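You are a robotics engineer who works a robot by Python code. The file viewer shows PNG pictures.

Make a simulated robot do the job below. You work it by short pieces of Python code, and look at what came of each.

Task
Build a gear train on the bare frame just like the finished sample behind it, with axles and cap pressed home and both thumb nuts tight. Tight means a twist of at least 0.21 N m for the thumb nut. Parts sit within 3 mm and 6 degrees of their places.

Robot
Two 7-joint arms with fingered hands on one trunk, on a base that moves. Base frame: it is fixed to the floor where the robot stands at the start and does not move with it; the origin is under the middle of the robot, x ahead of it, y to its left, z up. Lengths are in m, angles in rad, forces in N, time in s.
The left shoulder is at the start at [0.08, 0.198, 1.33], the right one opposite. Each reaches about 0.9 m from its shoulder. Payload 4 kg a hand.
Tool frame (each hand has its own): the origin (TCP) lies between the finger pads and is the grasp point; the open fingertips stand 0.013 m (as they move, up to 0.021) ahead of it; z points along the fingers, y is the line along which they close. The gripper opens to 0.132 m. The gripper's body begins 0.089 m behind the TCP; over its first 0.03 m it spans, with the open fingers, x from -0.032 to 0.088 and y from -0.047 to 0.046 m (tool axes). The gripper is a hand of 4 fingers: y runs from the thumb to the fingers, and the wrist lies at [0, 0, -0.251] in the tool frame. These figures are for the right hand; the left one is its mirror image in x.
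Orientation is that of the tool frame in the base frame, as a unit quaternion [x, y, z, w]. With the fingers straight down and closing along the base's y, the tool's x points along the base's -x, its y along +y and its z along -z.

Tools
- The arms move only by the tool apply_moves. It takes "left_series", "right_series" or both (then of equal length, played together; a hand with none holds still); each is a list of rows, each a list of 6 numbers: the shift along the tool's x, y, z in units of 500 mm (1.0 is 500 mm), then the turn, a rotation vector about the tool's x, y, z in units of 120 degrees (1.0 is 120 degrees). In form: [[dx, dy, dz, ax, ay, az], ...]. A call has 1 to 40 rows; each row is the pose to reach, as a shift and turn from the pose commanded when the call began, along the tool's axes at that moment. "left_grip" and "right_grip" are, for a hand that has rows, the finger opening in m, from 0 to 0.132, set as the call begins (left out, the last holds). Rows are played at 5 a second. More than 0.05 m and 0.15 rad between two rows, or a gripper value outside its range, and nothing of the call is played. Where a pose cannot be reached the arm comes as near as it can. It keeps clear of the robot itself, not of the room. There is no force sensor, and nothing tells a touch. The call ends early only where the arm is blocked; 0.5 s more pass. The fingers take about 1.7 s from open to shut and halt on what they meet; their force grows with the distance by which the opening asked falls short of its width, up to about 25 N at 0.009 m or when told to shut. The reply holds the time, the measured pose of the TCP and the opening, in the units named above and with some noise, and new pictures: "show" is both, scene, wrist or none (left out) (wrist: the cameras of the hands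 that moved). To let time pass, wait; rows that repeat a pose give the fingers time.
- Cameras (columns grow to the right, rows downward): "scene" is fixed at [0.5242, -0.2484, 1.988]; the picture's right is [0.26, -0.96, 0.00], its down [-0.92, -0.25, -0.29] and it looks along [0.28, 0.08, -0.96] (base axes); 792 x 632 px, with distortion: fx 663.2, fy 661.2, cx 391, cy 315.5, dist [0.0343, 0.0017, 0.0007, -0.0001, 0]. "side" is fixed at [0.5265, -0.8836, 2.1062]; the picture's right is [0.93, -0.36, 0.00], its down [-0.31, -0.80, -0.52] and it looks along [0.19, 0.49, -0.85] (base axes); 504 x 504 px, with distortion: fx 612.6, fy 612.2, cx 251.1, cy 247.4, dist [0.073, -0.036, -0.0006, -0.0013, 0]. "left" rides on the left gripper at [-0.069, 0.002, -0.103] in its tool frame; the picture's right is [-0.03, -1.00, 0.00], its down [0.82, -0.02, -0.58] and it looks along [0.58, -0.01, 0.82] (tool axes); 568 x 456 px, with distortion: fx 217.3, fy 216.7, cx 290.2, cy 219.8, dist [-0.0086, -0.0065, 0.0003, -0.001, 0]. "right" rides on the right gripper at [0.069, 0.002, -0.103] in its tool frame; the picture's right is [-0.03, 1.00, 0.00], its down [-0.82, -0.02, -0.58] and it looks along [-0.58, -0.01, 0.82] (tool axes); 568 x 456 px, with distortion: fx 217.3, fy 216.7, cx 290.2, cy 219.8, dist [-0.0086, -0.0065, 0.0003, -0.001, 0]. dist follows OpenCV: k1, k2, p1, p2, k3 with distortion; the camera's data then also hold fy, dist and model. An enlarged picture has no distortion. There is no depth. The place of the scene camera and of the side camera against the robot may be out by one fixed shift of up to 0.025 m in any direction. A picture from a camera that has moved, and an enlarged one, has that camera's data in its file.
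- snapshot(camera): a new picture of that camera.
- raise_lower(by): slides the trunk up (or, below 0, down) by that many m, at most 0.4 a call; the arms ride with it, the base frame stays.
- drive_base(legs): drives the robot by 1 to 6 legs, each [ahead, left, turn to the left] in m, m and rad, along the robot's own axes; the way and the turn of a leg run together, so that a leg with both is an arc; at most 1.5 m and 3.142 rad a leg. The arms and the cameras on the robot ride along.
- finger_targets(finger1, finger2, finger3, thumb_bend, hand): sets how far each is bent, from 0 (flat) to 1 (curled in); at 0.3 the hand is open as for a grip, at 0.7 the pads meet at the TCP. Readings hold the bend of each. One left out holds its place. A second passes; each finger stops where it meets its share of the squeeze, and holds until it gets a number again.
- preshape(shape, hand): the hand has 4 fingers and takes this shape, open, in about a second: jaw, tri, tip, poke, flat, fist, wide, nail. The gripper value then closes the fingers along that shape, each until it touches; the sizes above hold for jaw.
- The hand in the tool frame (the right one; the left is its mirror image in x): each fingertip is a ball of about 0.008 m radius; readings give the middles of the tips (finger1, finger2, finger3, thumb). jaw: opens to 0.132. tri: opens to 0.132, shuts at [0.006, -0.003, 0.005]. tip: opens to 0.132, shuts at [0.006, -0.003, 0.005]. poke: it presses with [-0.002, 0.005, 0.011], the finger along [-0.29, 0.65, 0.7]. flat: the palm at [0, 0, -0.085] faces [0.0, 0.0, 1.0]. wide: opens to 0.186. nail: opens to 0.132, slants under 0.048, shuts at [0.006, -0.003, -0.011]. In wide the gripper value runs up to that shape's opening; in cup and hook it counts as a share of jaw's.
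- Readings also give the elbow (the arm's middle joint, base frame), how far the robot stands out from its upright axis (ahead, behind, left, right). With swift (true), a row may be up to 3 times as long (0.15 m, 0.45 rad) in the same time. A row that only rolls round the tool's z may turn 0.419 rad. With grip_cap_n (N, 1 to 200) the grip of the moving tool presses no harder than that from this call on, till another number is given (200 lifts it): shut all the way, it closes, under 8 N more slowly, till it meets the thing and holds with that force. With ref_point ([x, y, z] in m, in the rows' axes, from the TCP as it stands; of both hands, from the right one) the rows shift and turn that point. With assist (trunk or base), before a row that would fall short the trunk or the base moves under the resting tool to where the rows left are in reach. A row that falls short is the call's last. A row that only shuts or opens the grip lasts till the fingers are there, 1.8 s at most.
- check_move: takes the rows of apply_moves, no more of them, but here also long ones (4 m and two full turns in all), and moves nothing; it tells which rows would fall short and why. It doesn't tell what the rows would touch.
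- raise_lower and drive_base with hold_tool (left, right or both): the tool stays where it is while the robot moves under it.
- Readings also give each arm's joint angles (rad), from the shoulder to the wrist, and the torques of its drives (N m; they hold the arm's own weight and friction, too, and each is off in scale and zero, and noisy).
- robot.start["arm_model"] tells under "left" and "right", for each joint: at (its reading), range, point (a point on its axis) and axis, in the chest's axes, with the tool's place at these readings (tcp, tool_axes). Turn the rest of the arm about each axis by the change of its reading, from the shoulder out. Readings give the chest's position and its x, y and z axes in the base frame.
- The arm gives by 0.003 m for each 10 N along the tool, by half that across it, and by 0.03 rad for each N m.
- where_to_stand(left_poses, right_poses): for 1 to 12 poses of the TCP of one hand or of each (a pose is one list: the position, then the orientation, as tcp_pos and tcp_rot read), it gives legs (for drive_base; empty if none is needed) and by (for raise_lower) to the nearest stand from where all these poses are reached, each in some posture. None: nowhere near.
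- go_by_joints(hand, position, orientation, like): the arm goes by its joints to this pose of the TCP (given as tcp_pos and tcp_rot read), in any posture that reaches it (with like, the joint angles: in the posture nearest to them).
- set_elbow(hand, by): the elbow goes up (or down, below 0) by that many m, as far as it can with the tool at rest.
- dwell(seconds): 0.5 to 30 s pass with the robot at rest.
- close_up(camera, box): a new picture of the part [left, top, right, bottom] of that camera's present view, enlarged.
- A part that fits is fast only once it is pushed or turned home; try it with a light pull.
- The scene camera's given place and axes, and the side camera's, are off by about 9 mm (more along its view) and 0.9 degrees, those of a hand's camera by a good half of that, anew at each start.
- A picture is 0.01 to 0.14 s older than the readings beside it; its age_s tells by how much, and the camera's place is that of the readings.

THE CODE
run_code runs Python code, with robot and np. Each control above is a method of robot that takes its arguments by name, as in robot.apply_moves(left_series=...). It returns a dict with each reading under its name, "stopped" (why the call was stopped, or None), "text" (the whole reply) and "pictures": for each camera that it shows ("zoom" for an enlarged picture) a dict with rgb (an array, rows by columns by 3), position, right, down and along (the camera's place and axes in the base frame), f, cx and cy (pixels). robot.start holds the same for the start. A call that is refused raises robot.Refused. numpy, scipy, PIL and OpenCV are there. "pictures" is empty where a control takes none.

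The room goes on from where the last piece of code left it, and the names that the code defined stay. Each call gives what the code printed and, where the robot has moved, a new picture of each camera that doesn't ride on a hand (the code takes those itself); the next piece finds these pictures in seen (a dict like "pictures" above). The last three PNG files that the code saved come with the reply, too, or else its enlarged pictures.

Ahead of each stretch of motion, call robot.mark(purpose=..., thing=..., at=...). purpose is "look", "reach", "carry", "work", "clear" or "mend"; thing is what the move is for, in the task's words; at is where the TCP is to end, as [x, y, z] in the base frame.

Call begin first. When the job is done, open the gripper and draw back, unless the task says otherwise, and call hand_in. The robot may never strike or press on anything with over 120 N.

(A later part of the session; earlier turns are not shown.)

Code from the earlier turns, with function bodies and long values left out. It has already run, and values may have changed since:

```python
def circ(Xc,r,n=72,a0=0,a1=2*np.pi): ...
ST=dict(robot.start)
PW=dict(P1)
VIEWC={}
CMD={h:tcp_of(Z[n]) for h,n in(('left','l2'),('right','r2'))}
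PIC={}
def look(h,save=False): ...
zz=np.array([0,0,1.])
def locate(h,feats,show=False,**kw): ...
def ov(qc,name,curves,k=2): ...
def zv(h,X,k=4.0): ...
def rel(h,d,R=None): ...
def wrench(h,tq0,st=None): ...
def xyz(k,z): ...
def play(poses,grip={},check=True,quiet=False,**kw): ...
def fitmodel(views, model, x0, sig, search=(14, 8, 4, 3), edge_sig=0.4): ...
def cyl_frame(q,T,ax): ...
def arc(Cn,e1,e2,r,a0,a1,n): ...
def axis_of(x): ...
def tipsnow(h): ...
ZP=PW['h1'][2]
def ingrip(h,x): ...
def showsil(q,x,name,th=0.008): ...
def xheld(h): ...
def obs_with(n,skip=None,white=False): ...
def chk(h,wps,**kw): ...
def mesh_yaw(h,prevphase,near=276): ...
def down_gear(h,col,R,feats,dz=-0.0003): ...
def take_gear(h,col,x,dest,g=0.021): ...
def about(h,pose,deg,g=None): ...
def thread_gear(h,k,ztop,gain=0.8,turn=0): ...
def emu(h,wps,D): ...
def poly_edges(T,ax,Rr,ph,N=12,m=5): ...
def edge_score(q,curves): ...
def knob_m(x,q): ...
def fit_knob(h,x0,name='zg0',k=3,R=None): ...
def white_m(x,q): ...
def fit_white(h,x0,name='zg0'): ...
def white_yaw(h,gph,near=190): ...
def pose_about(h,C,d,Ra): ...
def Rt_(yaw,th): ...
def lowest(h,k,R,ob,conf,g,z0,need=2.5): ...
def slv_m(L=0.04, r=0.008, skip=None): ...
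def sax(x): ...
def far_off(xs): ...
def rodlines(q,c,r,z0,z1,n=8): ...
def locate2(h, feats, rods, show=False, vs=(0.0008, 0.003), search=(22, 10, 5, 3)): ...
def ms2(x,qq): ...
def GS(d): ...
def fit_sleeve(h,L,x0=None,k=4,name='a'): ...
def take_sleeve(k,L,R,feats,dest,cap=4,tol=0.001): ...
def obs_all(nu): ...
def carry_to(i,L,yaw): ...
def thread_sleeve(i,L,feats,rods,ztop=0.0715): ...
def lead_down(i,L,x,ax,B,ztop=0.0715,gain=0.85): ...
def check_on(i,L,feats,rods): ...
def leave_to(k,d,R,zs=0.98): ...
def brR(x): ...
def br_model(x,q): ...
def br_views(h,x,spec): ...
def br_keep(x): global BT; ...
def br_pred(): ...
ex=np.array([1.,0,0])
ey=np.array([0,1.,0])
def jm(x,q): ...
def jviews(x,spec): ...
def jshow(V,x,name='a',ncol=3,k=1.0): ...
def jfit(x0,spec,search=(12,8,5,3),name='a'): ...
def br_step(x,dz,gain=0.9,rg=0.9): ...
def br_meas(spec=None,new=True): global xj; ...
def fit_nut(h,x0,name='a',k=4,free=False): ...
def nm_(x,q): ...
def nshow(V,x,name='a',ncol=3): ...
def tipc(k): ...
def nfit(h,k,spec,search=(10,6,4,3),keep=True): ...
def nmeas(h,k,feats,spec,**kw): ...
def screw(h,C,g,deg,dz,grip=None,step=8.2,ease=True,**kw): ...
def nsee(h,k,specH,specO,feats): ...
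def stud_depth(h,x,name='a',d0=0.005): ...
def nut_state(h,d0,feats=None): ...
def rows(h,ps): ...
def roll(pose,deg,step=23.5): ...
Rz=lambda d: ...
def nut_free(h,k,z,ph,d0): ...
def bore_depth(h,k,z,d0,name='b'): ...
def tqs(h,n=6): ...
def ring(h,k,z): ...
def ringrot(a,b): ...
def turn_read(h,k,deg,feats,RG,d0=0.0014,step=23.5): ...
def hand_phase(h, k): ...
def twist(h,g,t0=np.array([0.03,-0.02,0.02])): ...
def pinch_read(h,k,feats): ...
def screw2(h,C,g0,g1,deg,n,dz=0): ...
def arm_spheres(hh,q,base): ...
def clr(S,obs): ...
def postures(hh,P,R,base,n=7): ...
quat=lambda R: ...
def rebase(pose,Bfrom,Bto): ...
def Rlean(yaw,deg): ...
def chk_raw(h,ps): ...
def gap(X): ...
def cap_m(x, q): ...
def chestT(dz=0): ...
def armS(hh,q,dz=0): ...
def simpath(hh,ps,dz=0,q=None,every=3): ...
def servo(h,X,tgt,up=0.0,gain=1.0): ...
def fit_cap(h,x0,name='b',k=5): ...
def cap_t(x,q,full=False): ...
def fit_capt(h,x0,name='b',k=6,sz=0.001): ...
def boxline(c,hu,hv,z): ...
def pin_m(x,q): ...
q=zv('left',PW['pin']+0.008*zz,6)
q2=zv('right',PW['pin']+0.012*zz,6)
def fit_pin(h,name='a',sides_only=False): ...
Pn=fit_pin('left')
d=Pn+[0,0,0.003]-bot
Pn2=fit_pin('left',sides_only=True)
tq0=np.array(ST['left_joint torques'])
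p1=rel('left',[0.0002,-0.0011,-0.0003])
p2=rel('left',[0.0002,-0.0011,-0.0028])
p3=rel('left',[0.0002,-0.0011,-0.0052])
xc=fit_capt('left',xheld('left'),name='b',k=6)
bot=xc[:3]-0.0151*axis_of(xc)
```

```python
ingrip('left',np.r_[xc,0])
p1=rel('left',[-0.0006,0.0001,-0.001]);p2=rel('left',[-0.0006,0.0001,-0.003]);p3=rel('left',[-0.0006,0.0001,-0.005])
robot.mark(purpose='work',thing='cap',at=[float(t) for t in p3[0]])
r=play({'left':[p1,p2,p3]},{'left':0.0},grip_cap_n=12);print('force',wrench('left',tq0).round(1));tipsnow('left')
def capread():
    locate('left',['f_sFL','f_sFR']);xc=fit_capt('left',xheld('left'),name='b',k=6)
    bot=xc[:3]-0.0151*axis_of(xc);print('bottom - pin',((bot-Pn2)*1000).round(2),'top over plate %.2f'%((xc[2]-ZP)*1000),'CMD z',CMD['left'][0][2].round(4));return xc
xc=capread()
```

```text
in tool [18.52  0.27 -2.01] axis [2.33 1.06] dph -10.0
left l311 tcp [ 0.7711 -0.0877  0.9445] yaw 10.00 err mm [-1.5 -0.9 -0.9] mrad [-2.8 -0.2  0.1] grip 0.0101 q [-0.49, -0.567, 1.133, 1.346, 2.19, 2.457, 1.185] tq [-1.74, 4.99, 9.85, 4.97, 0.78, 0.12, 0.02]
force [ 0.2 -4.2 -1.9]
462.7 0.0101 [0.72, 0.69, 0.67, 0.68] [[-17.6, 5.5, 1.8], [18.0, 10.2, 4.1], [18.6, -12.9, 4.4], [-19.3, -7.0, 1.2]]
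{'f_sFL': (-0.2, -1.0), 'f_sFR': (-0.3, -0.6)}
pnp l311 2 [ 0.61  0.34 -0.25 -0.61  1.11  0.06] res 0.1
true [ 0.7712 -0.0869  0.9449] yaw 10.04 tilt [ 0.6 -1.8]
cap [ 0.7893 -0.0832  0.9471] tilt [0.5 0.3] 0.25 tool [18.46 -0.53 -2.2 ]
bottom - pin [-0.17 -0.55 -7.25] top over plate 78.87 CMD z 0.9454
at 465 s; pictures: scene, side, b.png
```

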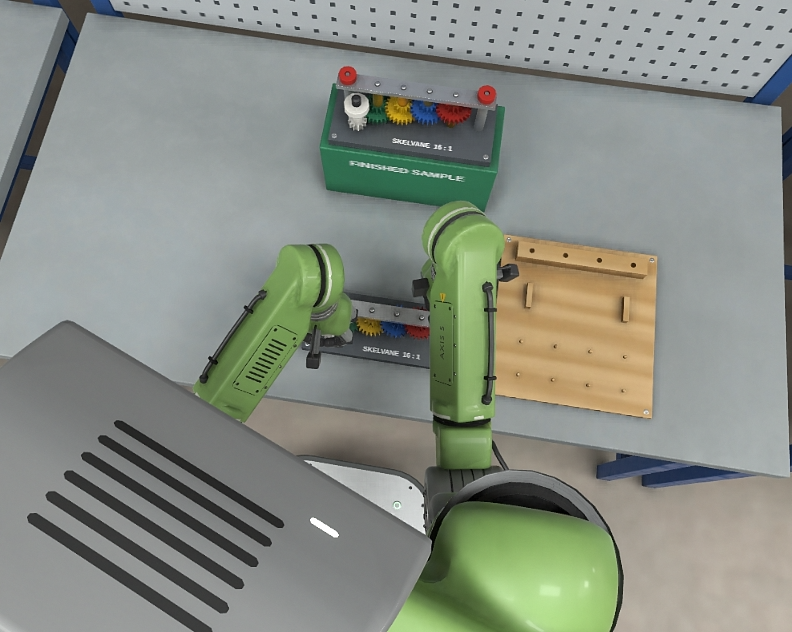

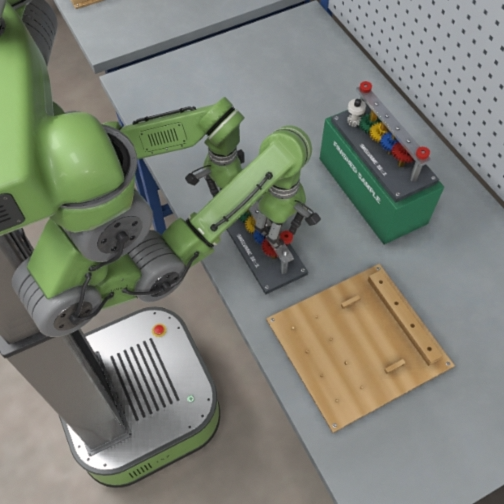

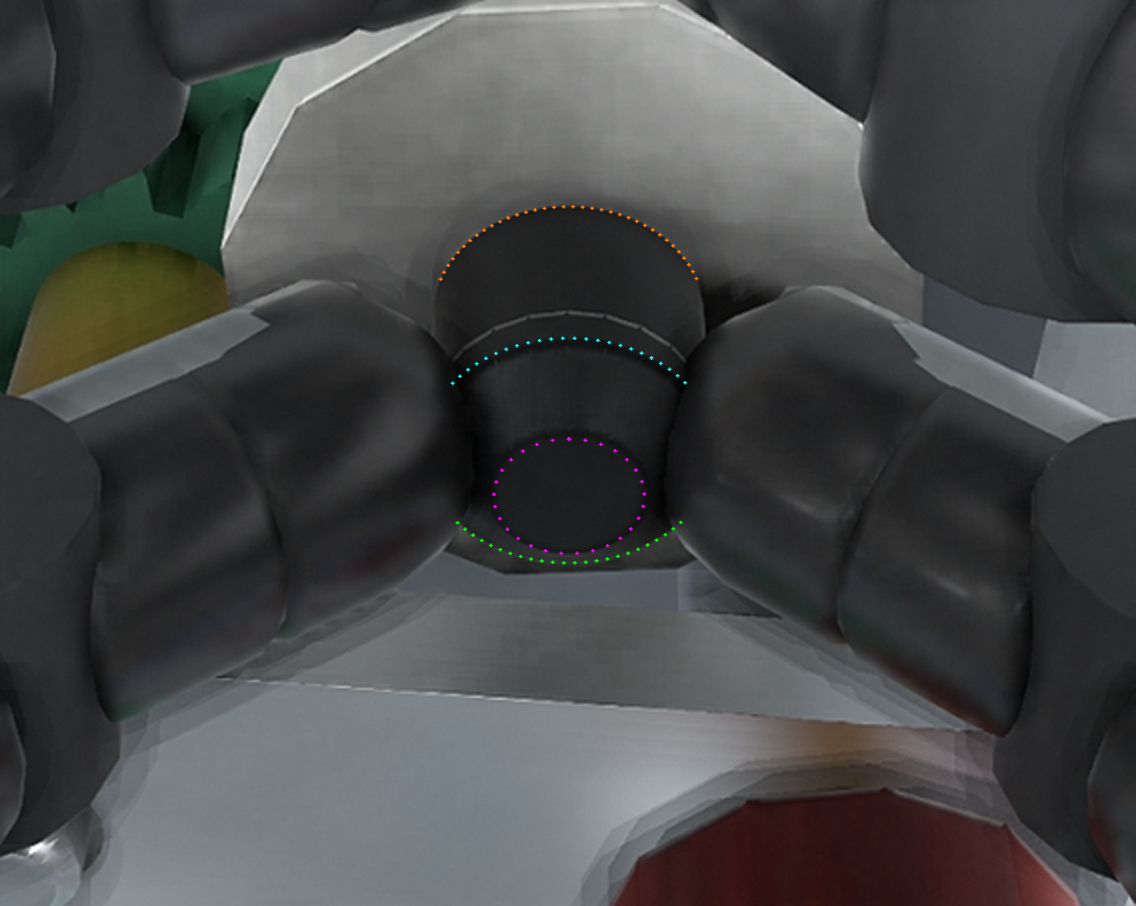

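```python
ingrip('left',np.r_[xc,0])
p1=rel('left',[0,0.0007,-0.0015]);p2=rel('left',[0,0.0007,-0.003]);p3=rel('left',[0,0.0007,-0.004])
robot.mark(purpose='work',thing='cap',at=[float(t) for t in p3[0]])
r=play({'left':[p1,p2,p3]});print('force',wrench('left',tq0).round(1));tipsnow('left')
xc=capread()
v=VIEWC[PIC['right']['name']].copy();look('right');locate('right',['f_sBR','f_sFR','b_sFL'])
q2=zv('right',PW['pin'],6);ov(q2,'c',[np.vstack(cap_t(xc,q2)),circ(xyz('pin',ZP+0.062),0.02,60)],k=2)
```

```text
in tool [18.46 -0.53 -2.2 ] axis [ 0.57 -0.12] dph -10.0
left l312 tcp [ 0.7714 -0.0881  0.944 ] yaw 9.96 err mm [-1.2 -2.   2.6] mrad [-2.4 -6.7 -0.7] grip 0.0101 q [-0.489, -0.564, 1.122, 1.349, 2.197, 2.447, 1.19] tq [-1.51, 4.12, 8.14, 4.02, 0.46, -0.1, 0.01]
force [ 1.6 -4.  -6.4]
466.3 0.0101 [0.72, 0.69, 0.67, 0.68] [[-17.6, 5.5, 1.8], [18.0, 10.2, 4.1], [18.6, -12.9, 4.4], [-19.3, -7.0, 1.2]]
{'f_sFL': (0.5, -1.1), 'f_sFR': (0.5, -2.6)}
pnp l312 2 [ 0.65 -0.27  0.4   0.26  3.42  0.59] res 0.0
true [ 0.7712 -0.087   0.9435] yaw 10.05 tilt [5.8 0.7]
cap [ 0.7892 -0.0834  0.9461] tilt [-0.1 -0.2] 0.21 tool [18.38 -0.41 -2.48]
bottom - pin [-0.06 -0.68 -8.27] top over plate 77.85 CMD z 0.9414
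{'f_sBR': (-0.1, -0.7), 'f_sFR': (0.3, -0.7), 'b_sFL': (0.4, -0.2)}
pnp r313 3 [-0.38  1.04 -0.83 -0.5   0.81 -0.29] res 0.6
true [ 0.832  -0.2607  1.02  ] yaw 296.08 tilt [-2.6 -0.6]
at 472 s; pictures: scene, side, b.png, c.png
```

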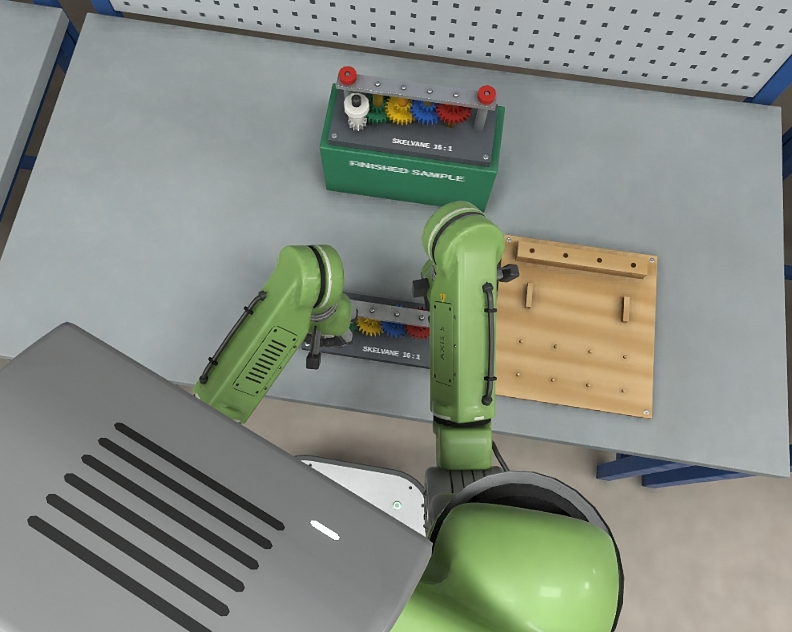

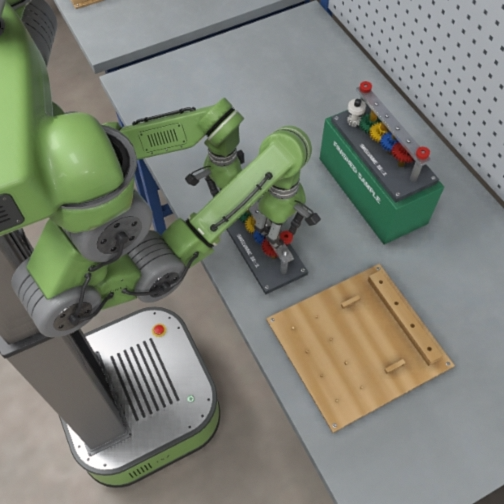

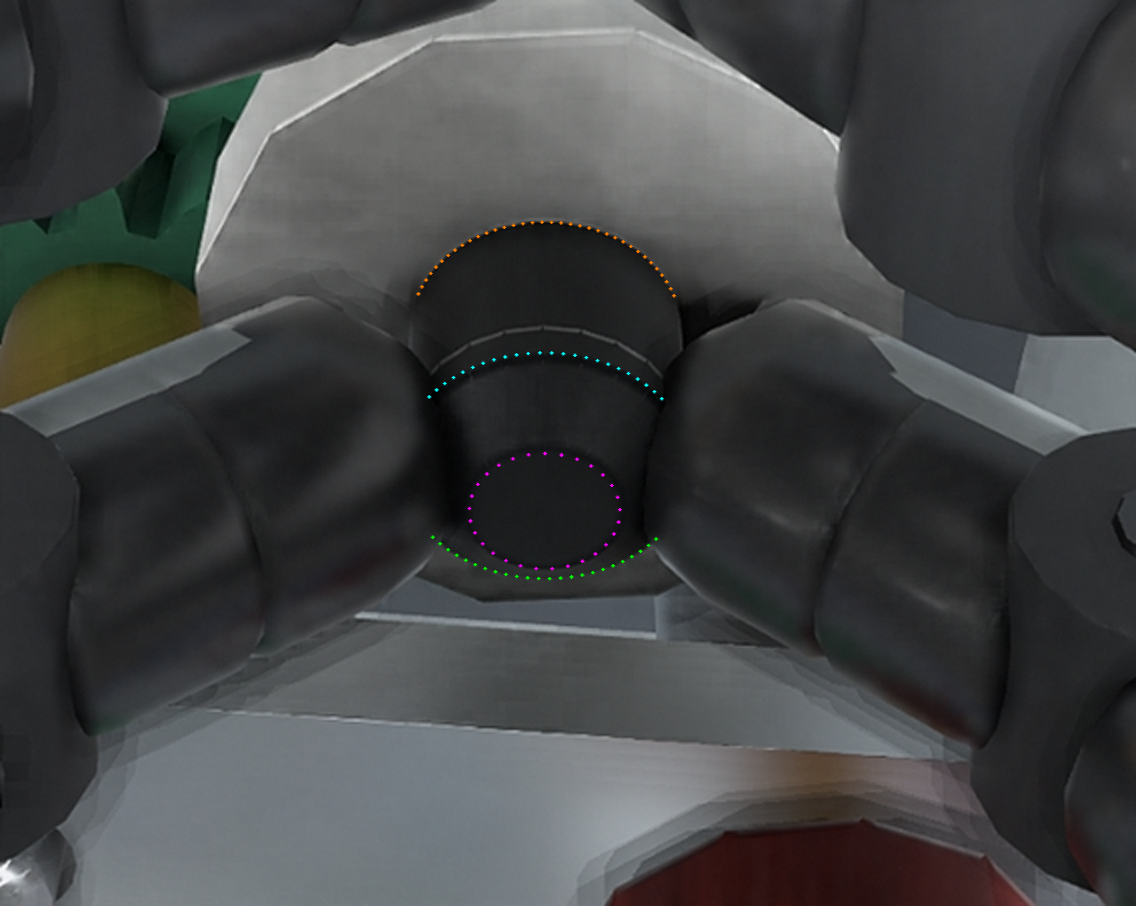

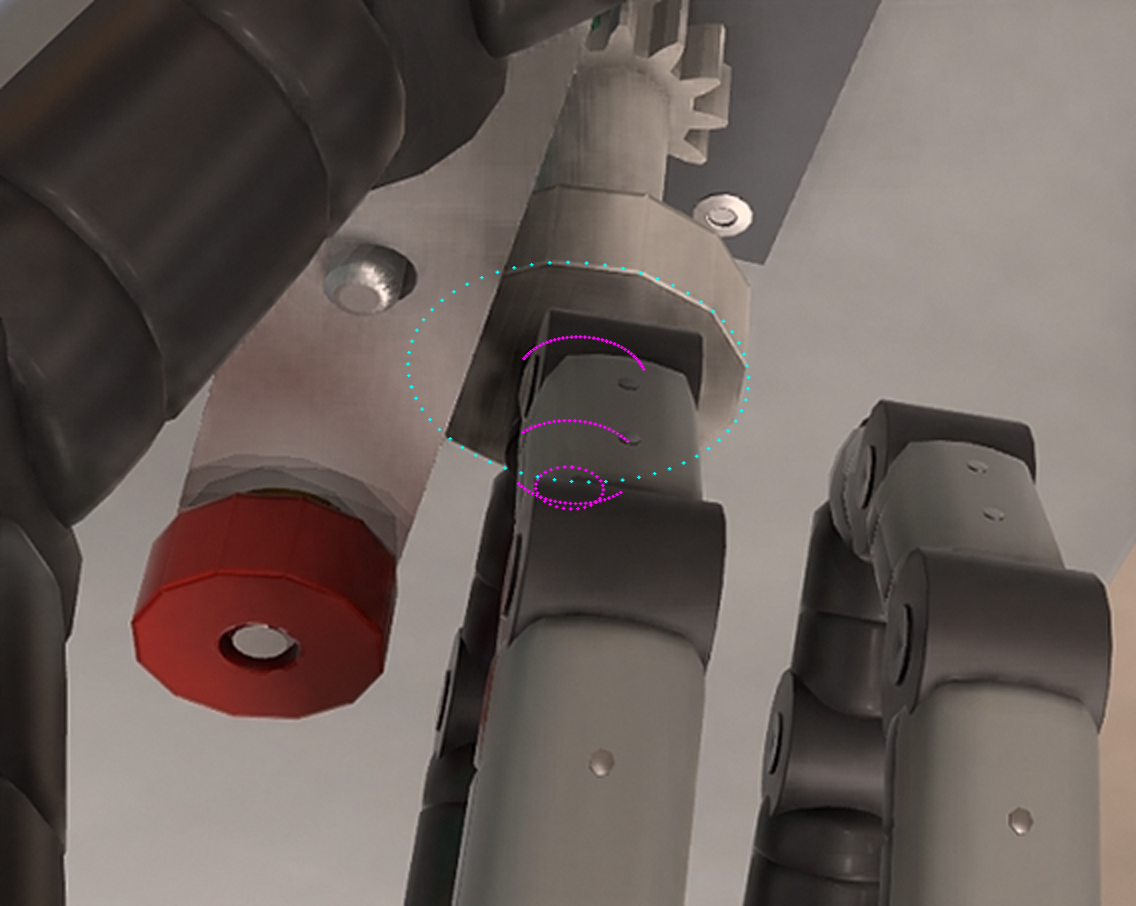

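```python
ingrip('left',np.r_[xc,0]);ZSEAT0=CMD['left'][0][2]
p1=rel('left',[0,0.0004,-0.002]);p2=rel('left',[0,0.0006,-0.004])
robot.mark(purpose='work',thing='cap',at=[float(t) for t in p2[0]])
r=play({'left':[p1,p2]});print('force',wrench('left',tq0).round(1));tipsnow('left')
xc=capread()
q=zv('left',xyz('pin',ZP+0.062),4);ov(q,'a',[circ(xyz('pin',ZP+0.062),0.02,60),np.vstack(cap_t(xc,q))])
```

```text
in tool [18.38 -0.41 -2.48] axis [0.21 0.23] dph -10.0
left l314 tcp [ 0.7715 -0.088   0.9429] yaw 9.98 err mm [-1.1 -2.5  5.5] mrad [ 0.2 -8.6 -0.3] grip 0.0105 q [-0.489, -0.562, 1.11, 1.358, 2.206, 2.435, 1.197] tq [-1.0, 2.04, 5.79, 2.77, 0.32, -0.15, 0.08]
force [  0.6  -2.  -10.2]
472.8 0.0105 [0.72, 0.69, 0.67, 0.68] [[-17.6, 5.5, 1.8], [18.4, 10.3, 3.6], [17.7, -13.8, 4.7], [-19.3, -7.0, 1.2]]
{'f_sFL': (0.6, -1.2), 'f_sFR': (0.8, -3.3)}
pnp l314 2 [ 0.63 -0.42  0.65  0.39  4.03  1.19] res 0.1
true [ 0.7713 -0.0869  0.9421] yaw 10.06 tilt [7.4 4. ]
cap [ 0.7904 -0.0832  0.9454] tilt [2.9 0.4] 0.29 tool [19.44 -0.33 -3.12]
bottom - pin [ 0.3  -0.59 -8.99] top over plate 77.11 CMD z 0.9374
at 476 s; pictures: scene, side, b.png, a.png
```

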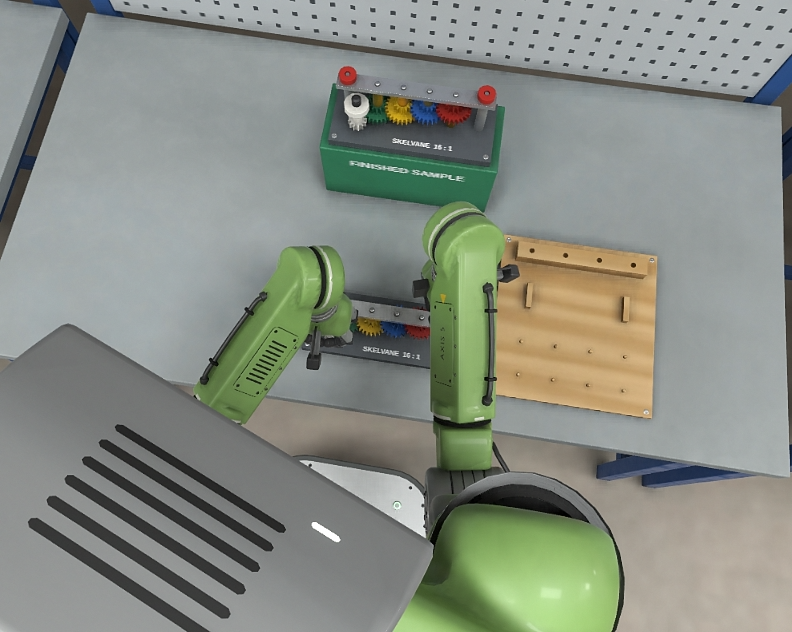

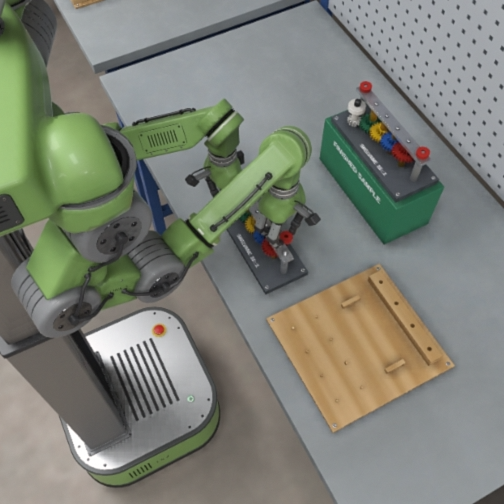

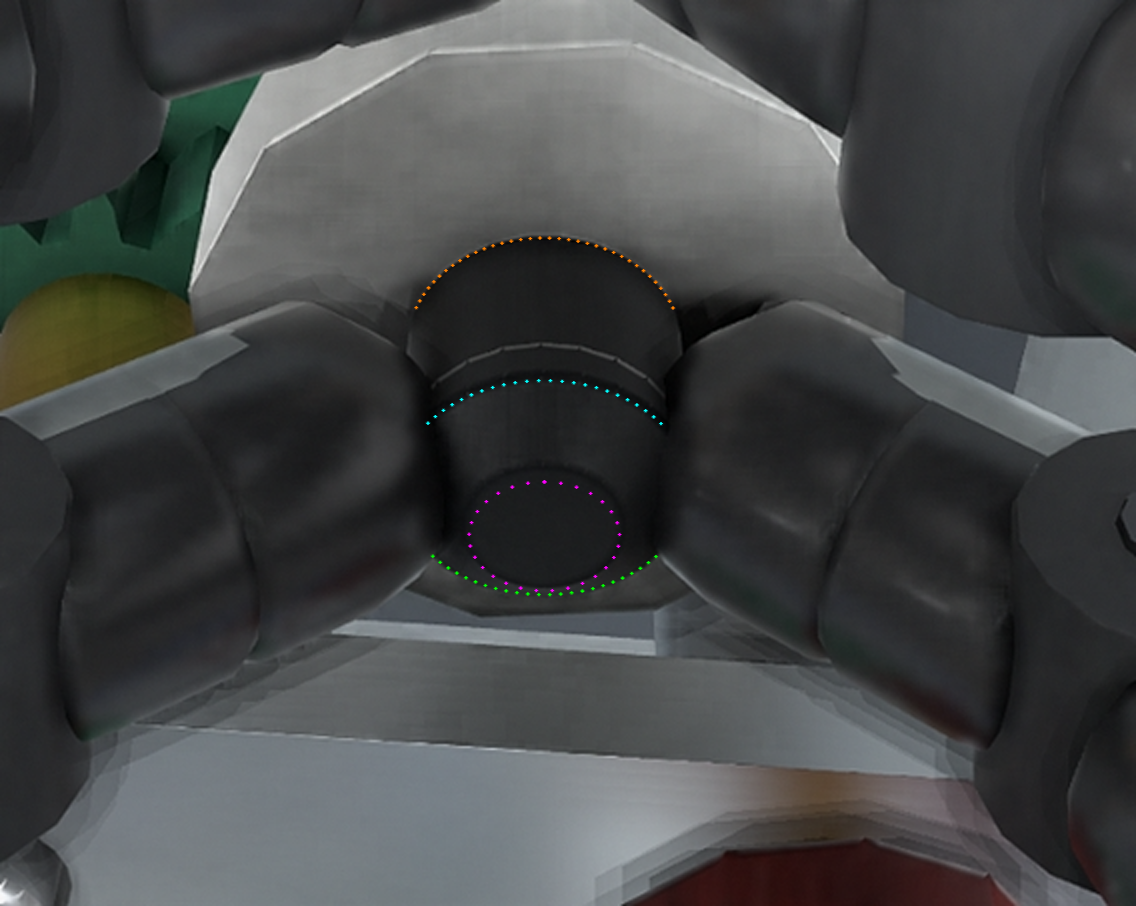

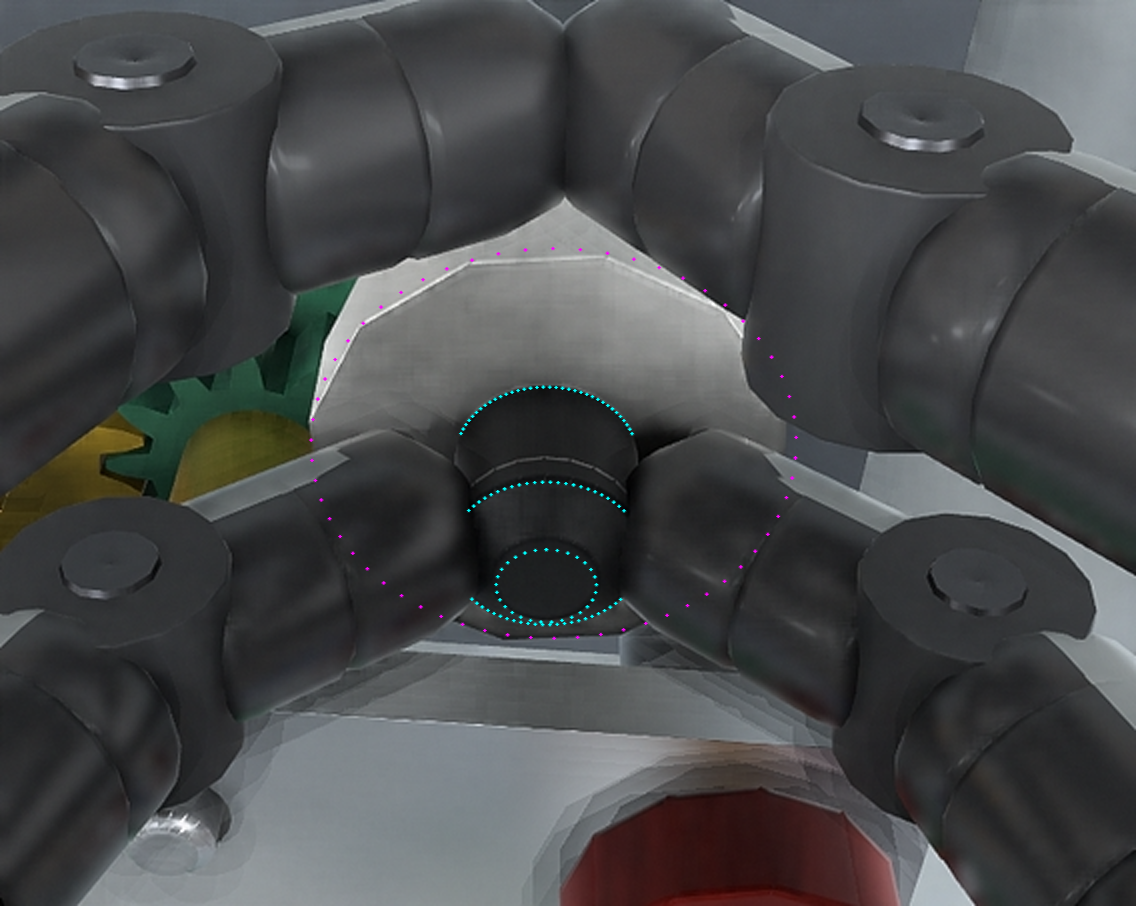

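```python
def cap_knob(h,name='a',k=4,ph=None,vis=None):
    C0=np.r_[Pn2[:2],ZP+0.062];q=zv(h,C0,k);e1,e2,_=cyl_frame(q,C0,zz);best=None
    for p in(np.radians(np.arange(0,30,6)) if ph is None else [ph]):
        E=poly_edges(C0,zz,0.02,p);idx=[i for i,c in enumerate(E) if (vis or (lambda t:t@e1>0.012 or t@e1<-0.018))(c.mean(0)-C0)]
        def m(x,q):return [poly_edges(x[:3],zz,0.0199,x[3],m=9)[i] for i in idx]+[arc(x[:3]+x[4]*zz+x[5]*e2,e1,e2,0.0075,-1.1,1.1,36),arc(x[:3]+(x[4]+0.0096)*zz+x[5]*e2,e1,e2,0.0075,-0.7,0.7,20)][:1]
        x,e=fitmodel([q],m,np.r_[C0,p,0.001,0],np.array([0.001,0.001,0.0003,0.15,0.003,0.0005]),search=(12,7,4,3))
        if best is None or e<best[1]:best=(x,e,m(x,q))
    x,e,c=best;ov(q,name,[np.vstack(c)]);print('knob',((x[:3]-C0)*1000).round(2),'cap rim over knob %.2f side %.2f res %.2f'%(x[4]*1000,x[5]*1000,e));return x
x1=cap_knob('left','b')
z0=CMD['left'][0][2];ps=[rel('left',[0,-0.0003,z-z0]) for z in(0.9410,0.9440,0.9460)]
robot.mark(purpose='work',thing='cap',at=[float(t) for t in ps[-1][0]])
r=play({'left':ps});print('force',wrench('left',tq0).round(1));tipsnow('left')
locate('left',['f_sFL','f_sFR']);x2=cap_knob('left','a',ph=x1[3])
```

```text
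knob [ 0.48 -0.26  0.21] cap rim over knob -0.27 side 0.28 res 0.16
left l315 tcp [ 0.7713 -0.0872  0.9445] yaw 10.04 err mm [-1.3 -1.3 -1.5] mrad [2.5 3.9 0.7] grip 0.0103 q [-0.489, -0.567, 1.136, 1.342, 2.18, 2.468, 1.175] tq [-1.45, 5.38, 11.18, 5.19, -0.04, 0.0, 0.01]
force [-0.1 -2.1  1.3]
479.5 0.0103 [0.72, 0.68, 0.67, 0.68] [[-17.6, 5.5, 1.8], [18.2, 12.0, 3.9], [17.9, -12.8, 5.4], [-19.3, -7.0, 1.2]]
{'f_sFL': (0.1, -1.3), 'f_sFR': (0.1, -0.6)}
pnp l315 2 [ 0.9   0.29 -0.61 -0.22  0.9   0.67] res 0.1
true [ 0.771  -0.0862  0.9452] yaw 10.04 tilt [-3.9  3.6]
knob [-0.05 -0.69  0.05] cap rim over knob 1.11 side -0.37 res 0.23
at 482 s; pictures: scene, side, b.png, a.png
```

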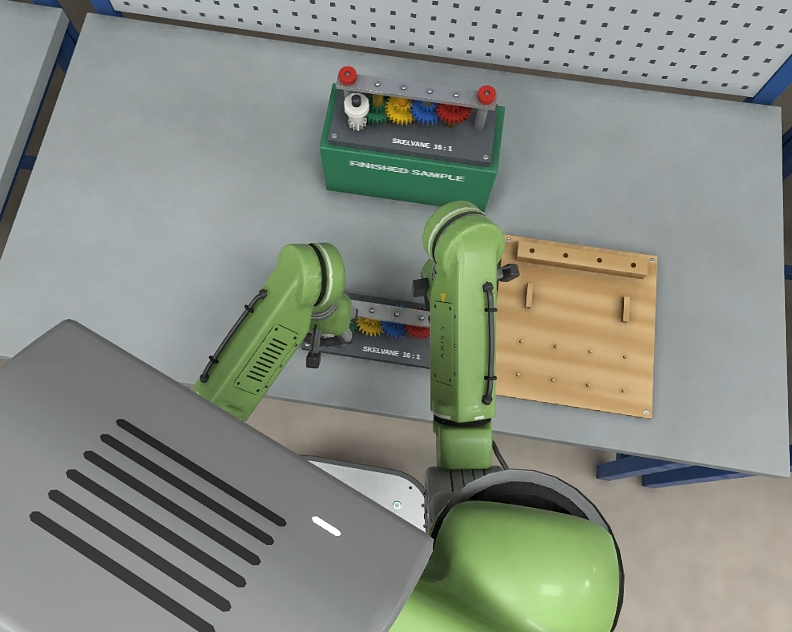

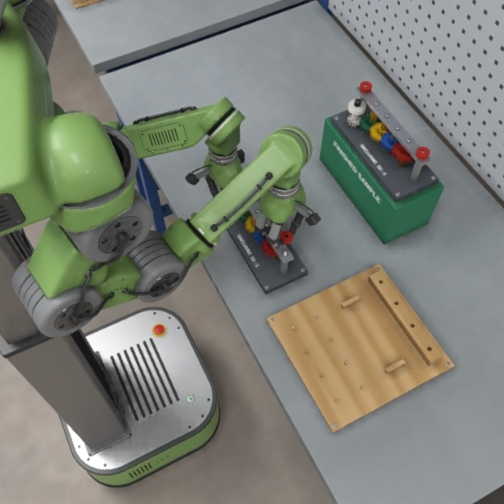

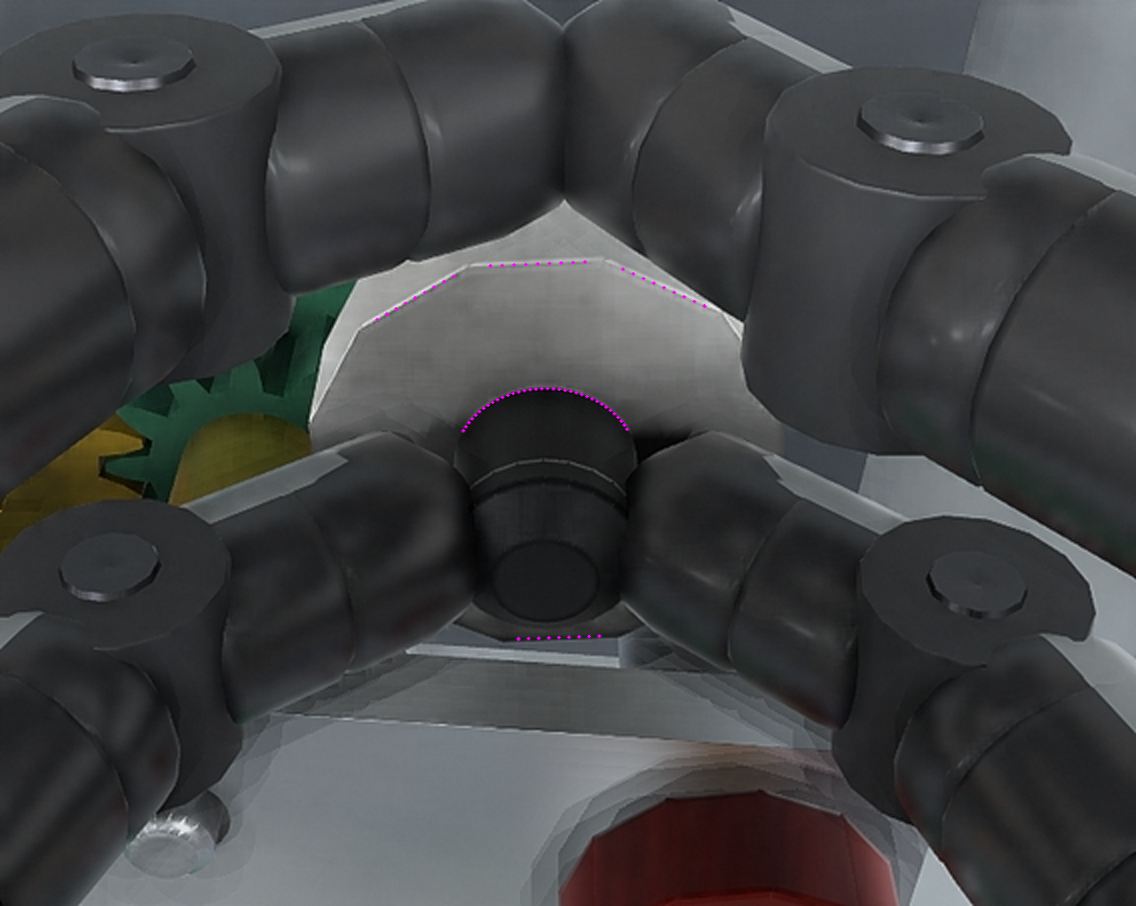

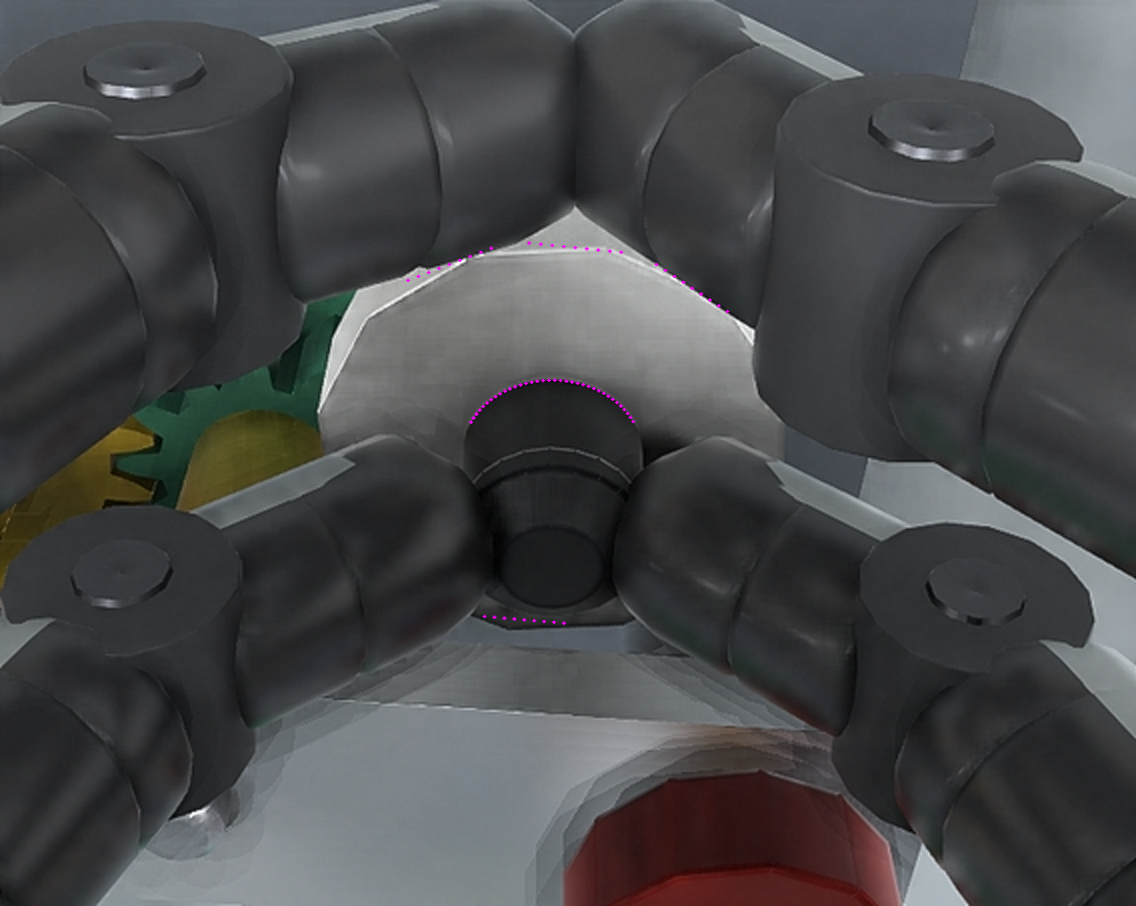

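```python
def cap_knob(h,name='a',k=4,ph=None,vis=None,search=(6,4,3)):
    C0=np.r_[Pn2[:2],ZP+0.062]+[0.0003,-0.0003,0];q=zv(h,C0,k);e1,e2,_=cyl_frame(q,C0,zz);best=None
    for p in(np.radians(np.arange(0,30,6)) if ph is None else [ph]):
        E=poly_edges(C0,zz,0.02,p);idx=[i for i,c in enumerate(E) if (vis or (lambda t:t@e1>0.012 or t@e1<-0.018))(c.mean(0)-C0)]
        def m(x,q):return [poly_edges(x[:3],zz,0.0199,x[3],m=9)[i] for i in idx]+[arc(x[:3]+x[4]*zz+x[5]*e2,e1,e2,0.0075,-1.1,1.1,36)]
        x,e=fitmodel([q],m,np.r_[C0,p,0.0,0],np.array([0.001,0.001,0.0003,0.15 if ph is None else 0.01,0.003,0.0005]),search=search)
        if best is None or e<best[1]:best=(x,e,m(x,q))
    x,e,c=best;ov(q,name,[np.vstack(c)]);print('knob',((x[:3]-C0)*1000).round(2),'cap rim over knob %.2f side %.2f res %.2f'%(x[4]*1000,x[5]*1000,e));return x
x2=cap_knob('left','a',ph=x1[3])
xc=fit_capt('left',np.r_[Pn2[:2],ZP+0.0778,0,0],name='b',k=6);print((xc[2]-ZP)*1000)
```

```text
knob [0.08 0.25 0.17] cap rim over knob 0.14 side 0.15 res 0.17
cap [ 0.7894 -0.083   0.9462] tilt [-0.  -0.1] 0.22 tool [18.64  0.04 -1.11]
77.9605325108852
at 485 s; pictures: a.png, b.png
```

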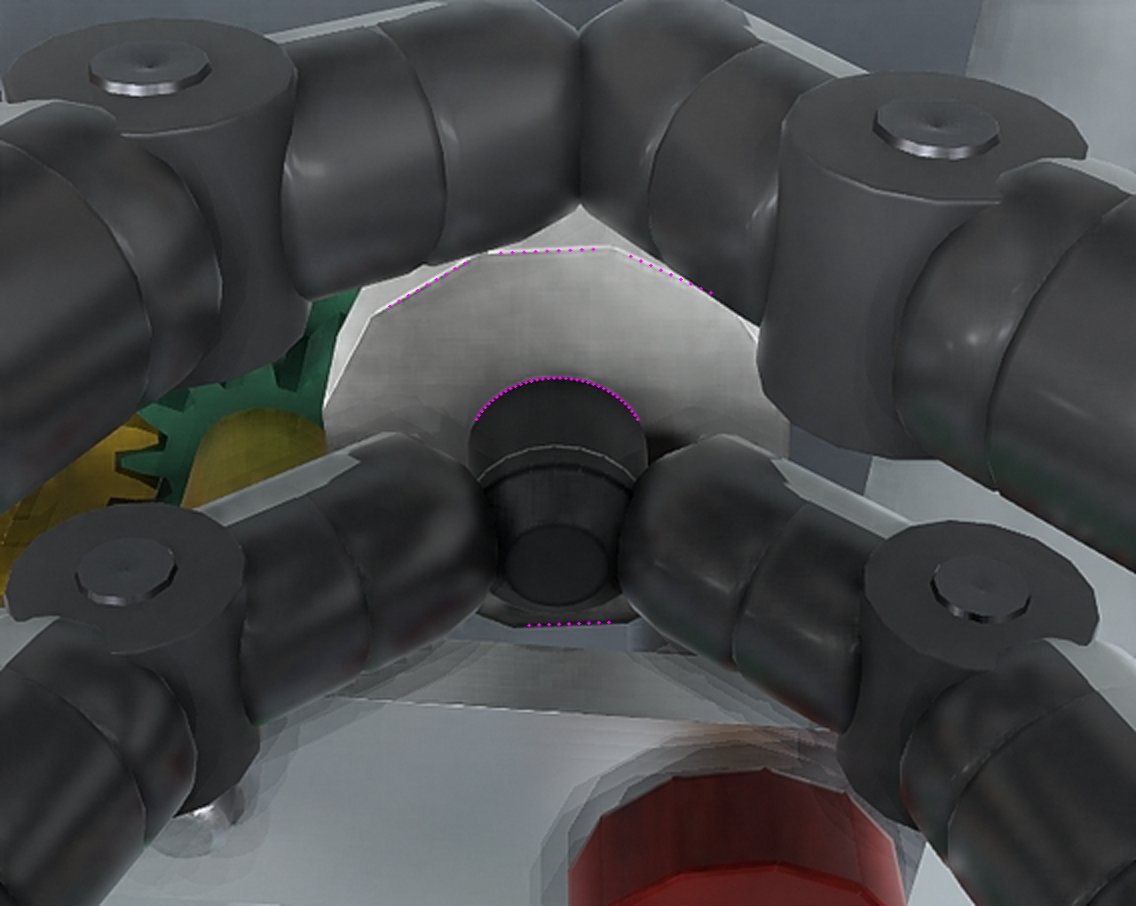

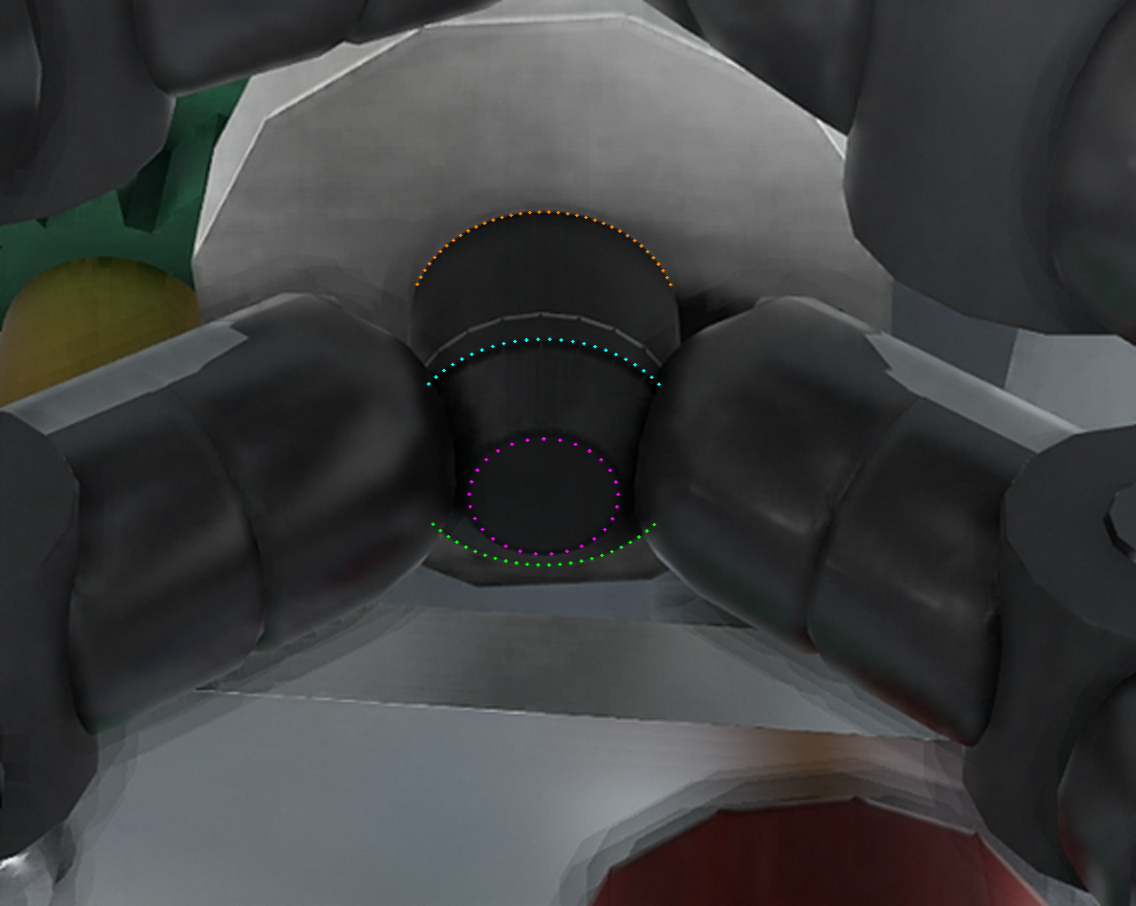

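```python
ps=[rel('left',[0,0,0.0013]),rel('left',[0,0,0.0026])]
robot.mark(purpose='work',thing='cap',at=[float(t) for t in ps[-1][0]])
r=play({'left':ps});print('force',wrench('left',tq0).round(1));tipsnow('left')
locate('left',['f_sFL','f_sFR']);x2=cap_knob('left','a',ph=x1[3],search=(9,5,3))
xc=fit_capt('left',np.r_[Pn2[:2],ZP+0.0785,0,0],name='b',k=6);print((xc[2]-ZP)*1000)
```

```text
left l316 tcp [ 0.7718 -0.0868  0.9514] yaw 10.00 err mm [-0.8 -1.   2.8] mrad [ 1.7 -1.8 -0.1] grip 0.0102 q [-0.489, -0.572, 1.152, 1.34, 2.171, 2.48, 1.166] tq [-1.76, 4.46, 8.81, 4.49, 0.35, 0.18, 0.09]
force [ 0.6 -3.9 -4.1]
486.5 0.0102 [0.72, 0.7, 0.7, 0.68] [[-17.6, 5.5, 1.8], [18.3, 9.1, 3.4], [18.7, -10.2, 2.7], [-19.3, -7.0, 1.2]]
{'f_sFL': (0.8, -0.6), 'f_sFR': (1.0, -3.1)}
pnp l316 2 [ 0.28 -0.71  0.9   0.85  3.54  0.9 ] res 0.1
true [ 0.7715 -0.0861  0.9502] yaw 10.07 tilt [0.3 4.9]
knob [0.42 0.05 0.11] cap rim over knob -0.12 side -0.03 res 0.17
cap [ 0.7893 -0.0831  0.9467] tilt [ 0.3 -0.1] 0.24 tool [18.05  0.15  3.5 ]
78.39800105085448
at 490 s; pictures: scene, side, a.png, b.png
```

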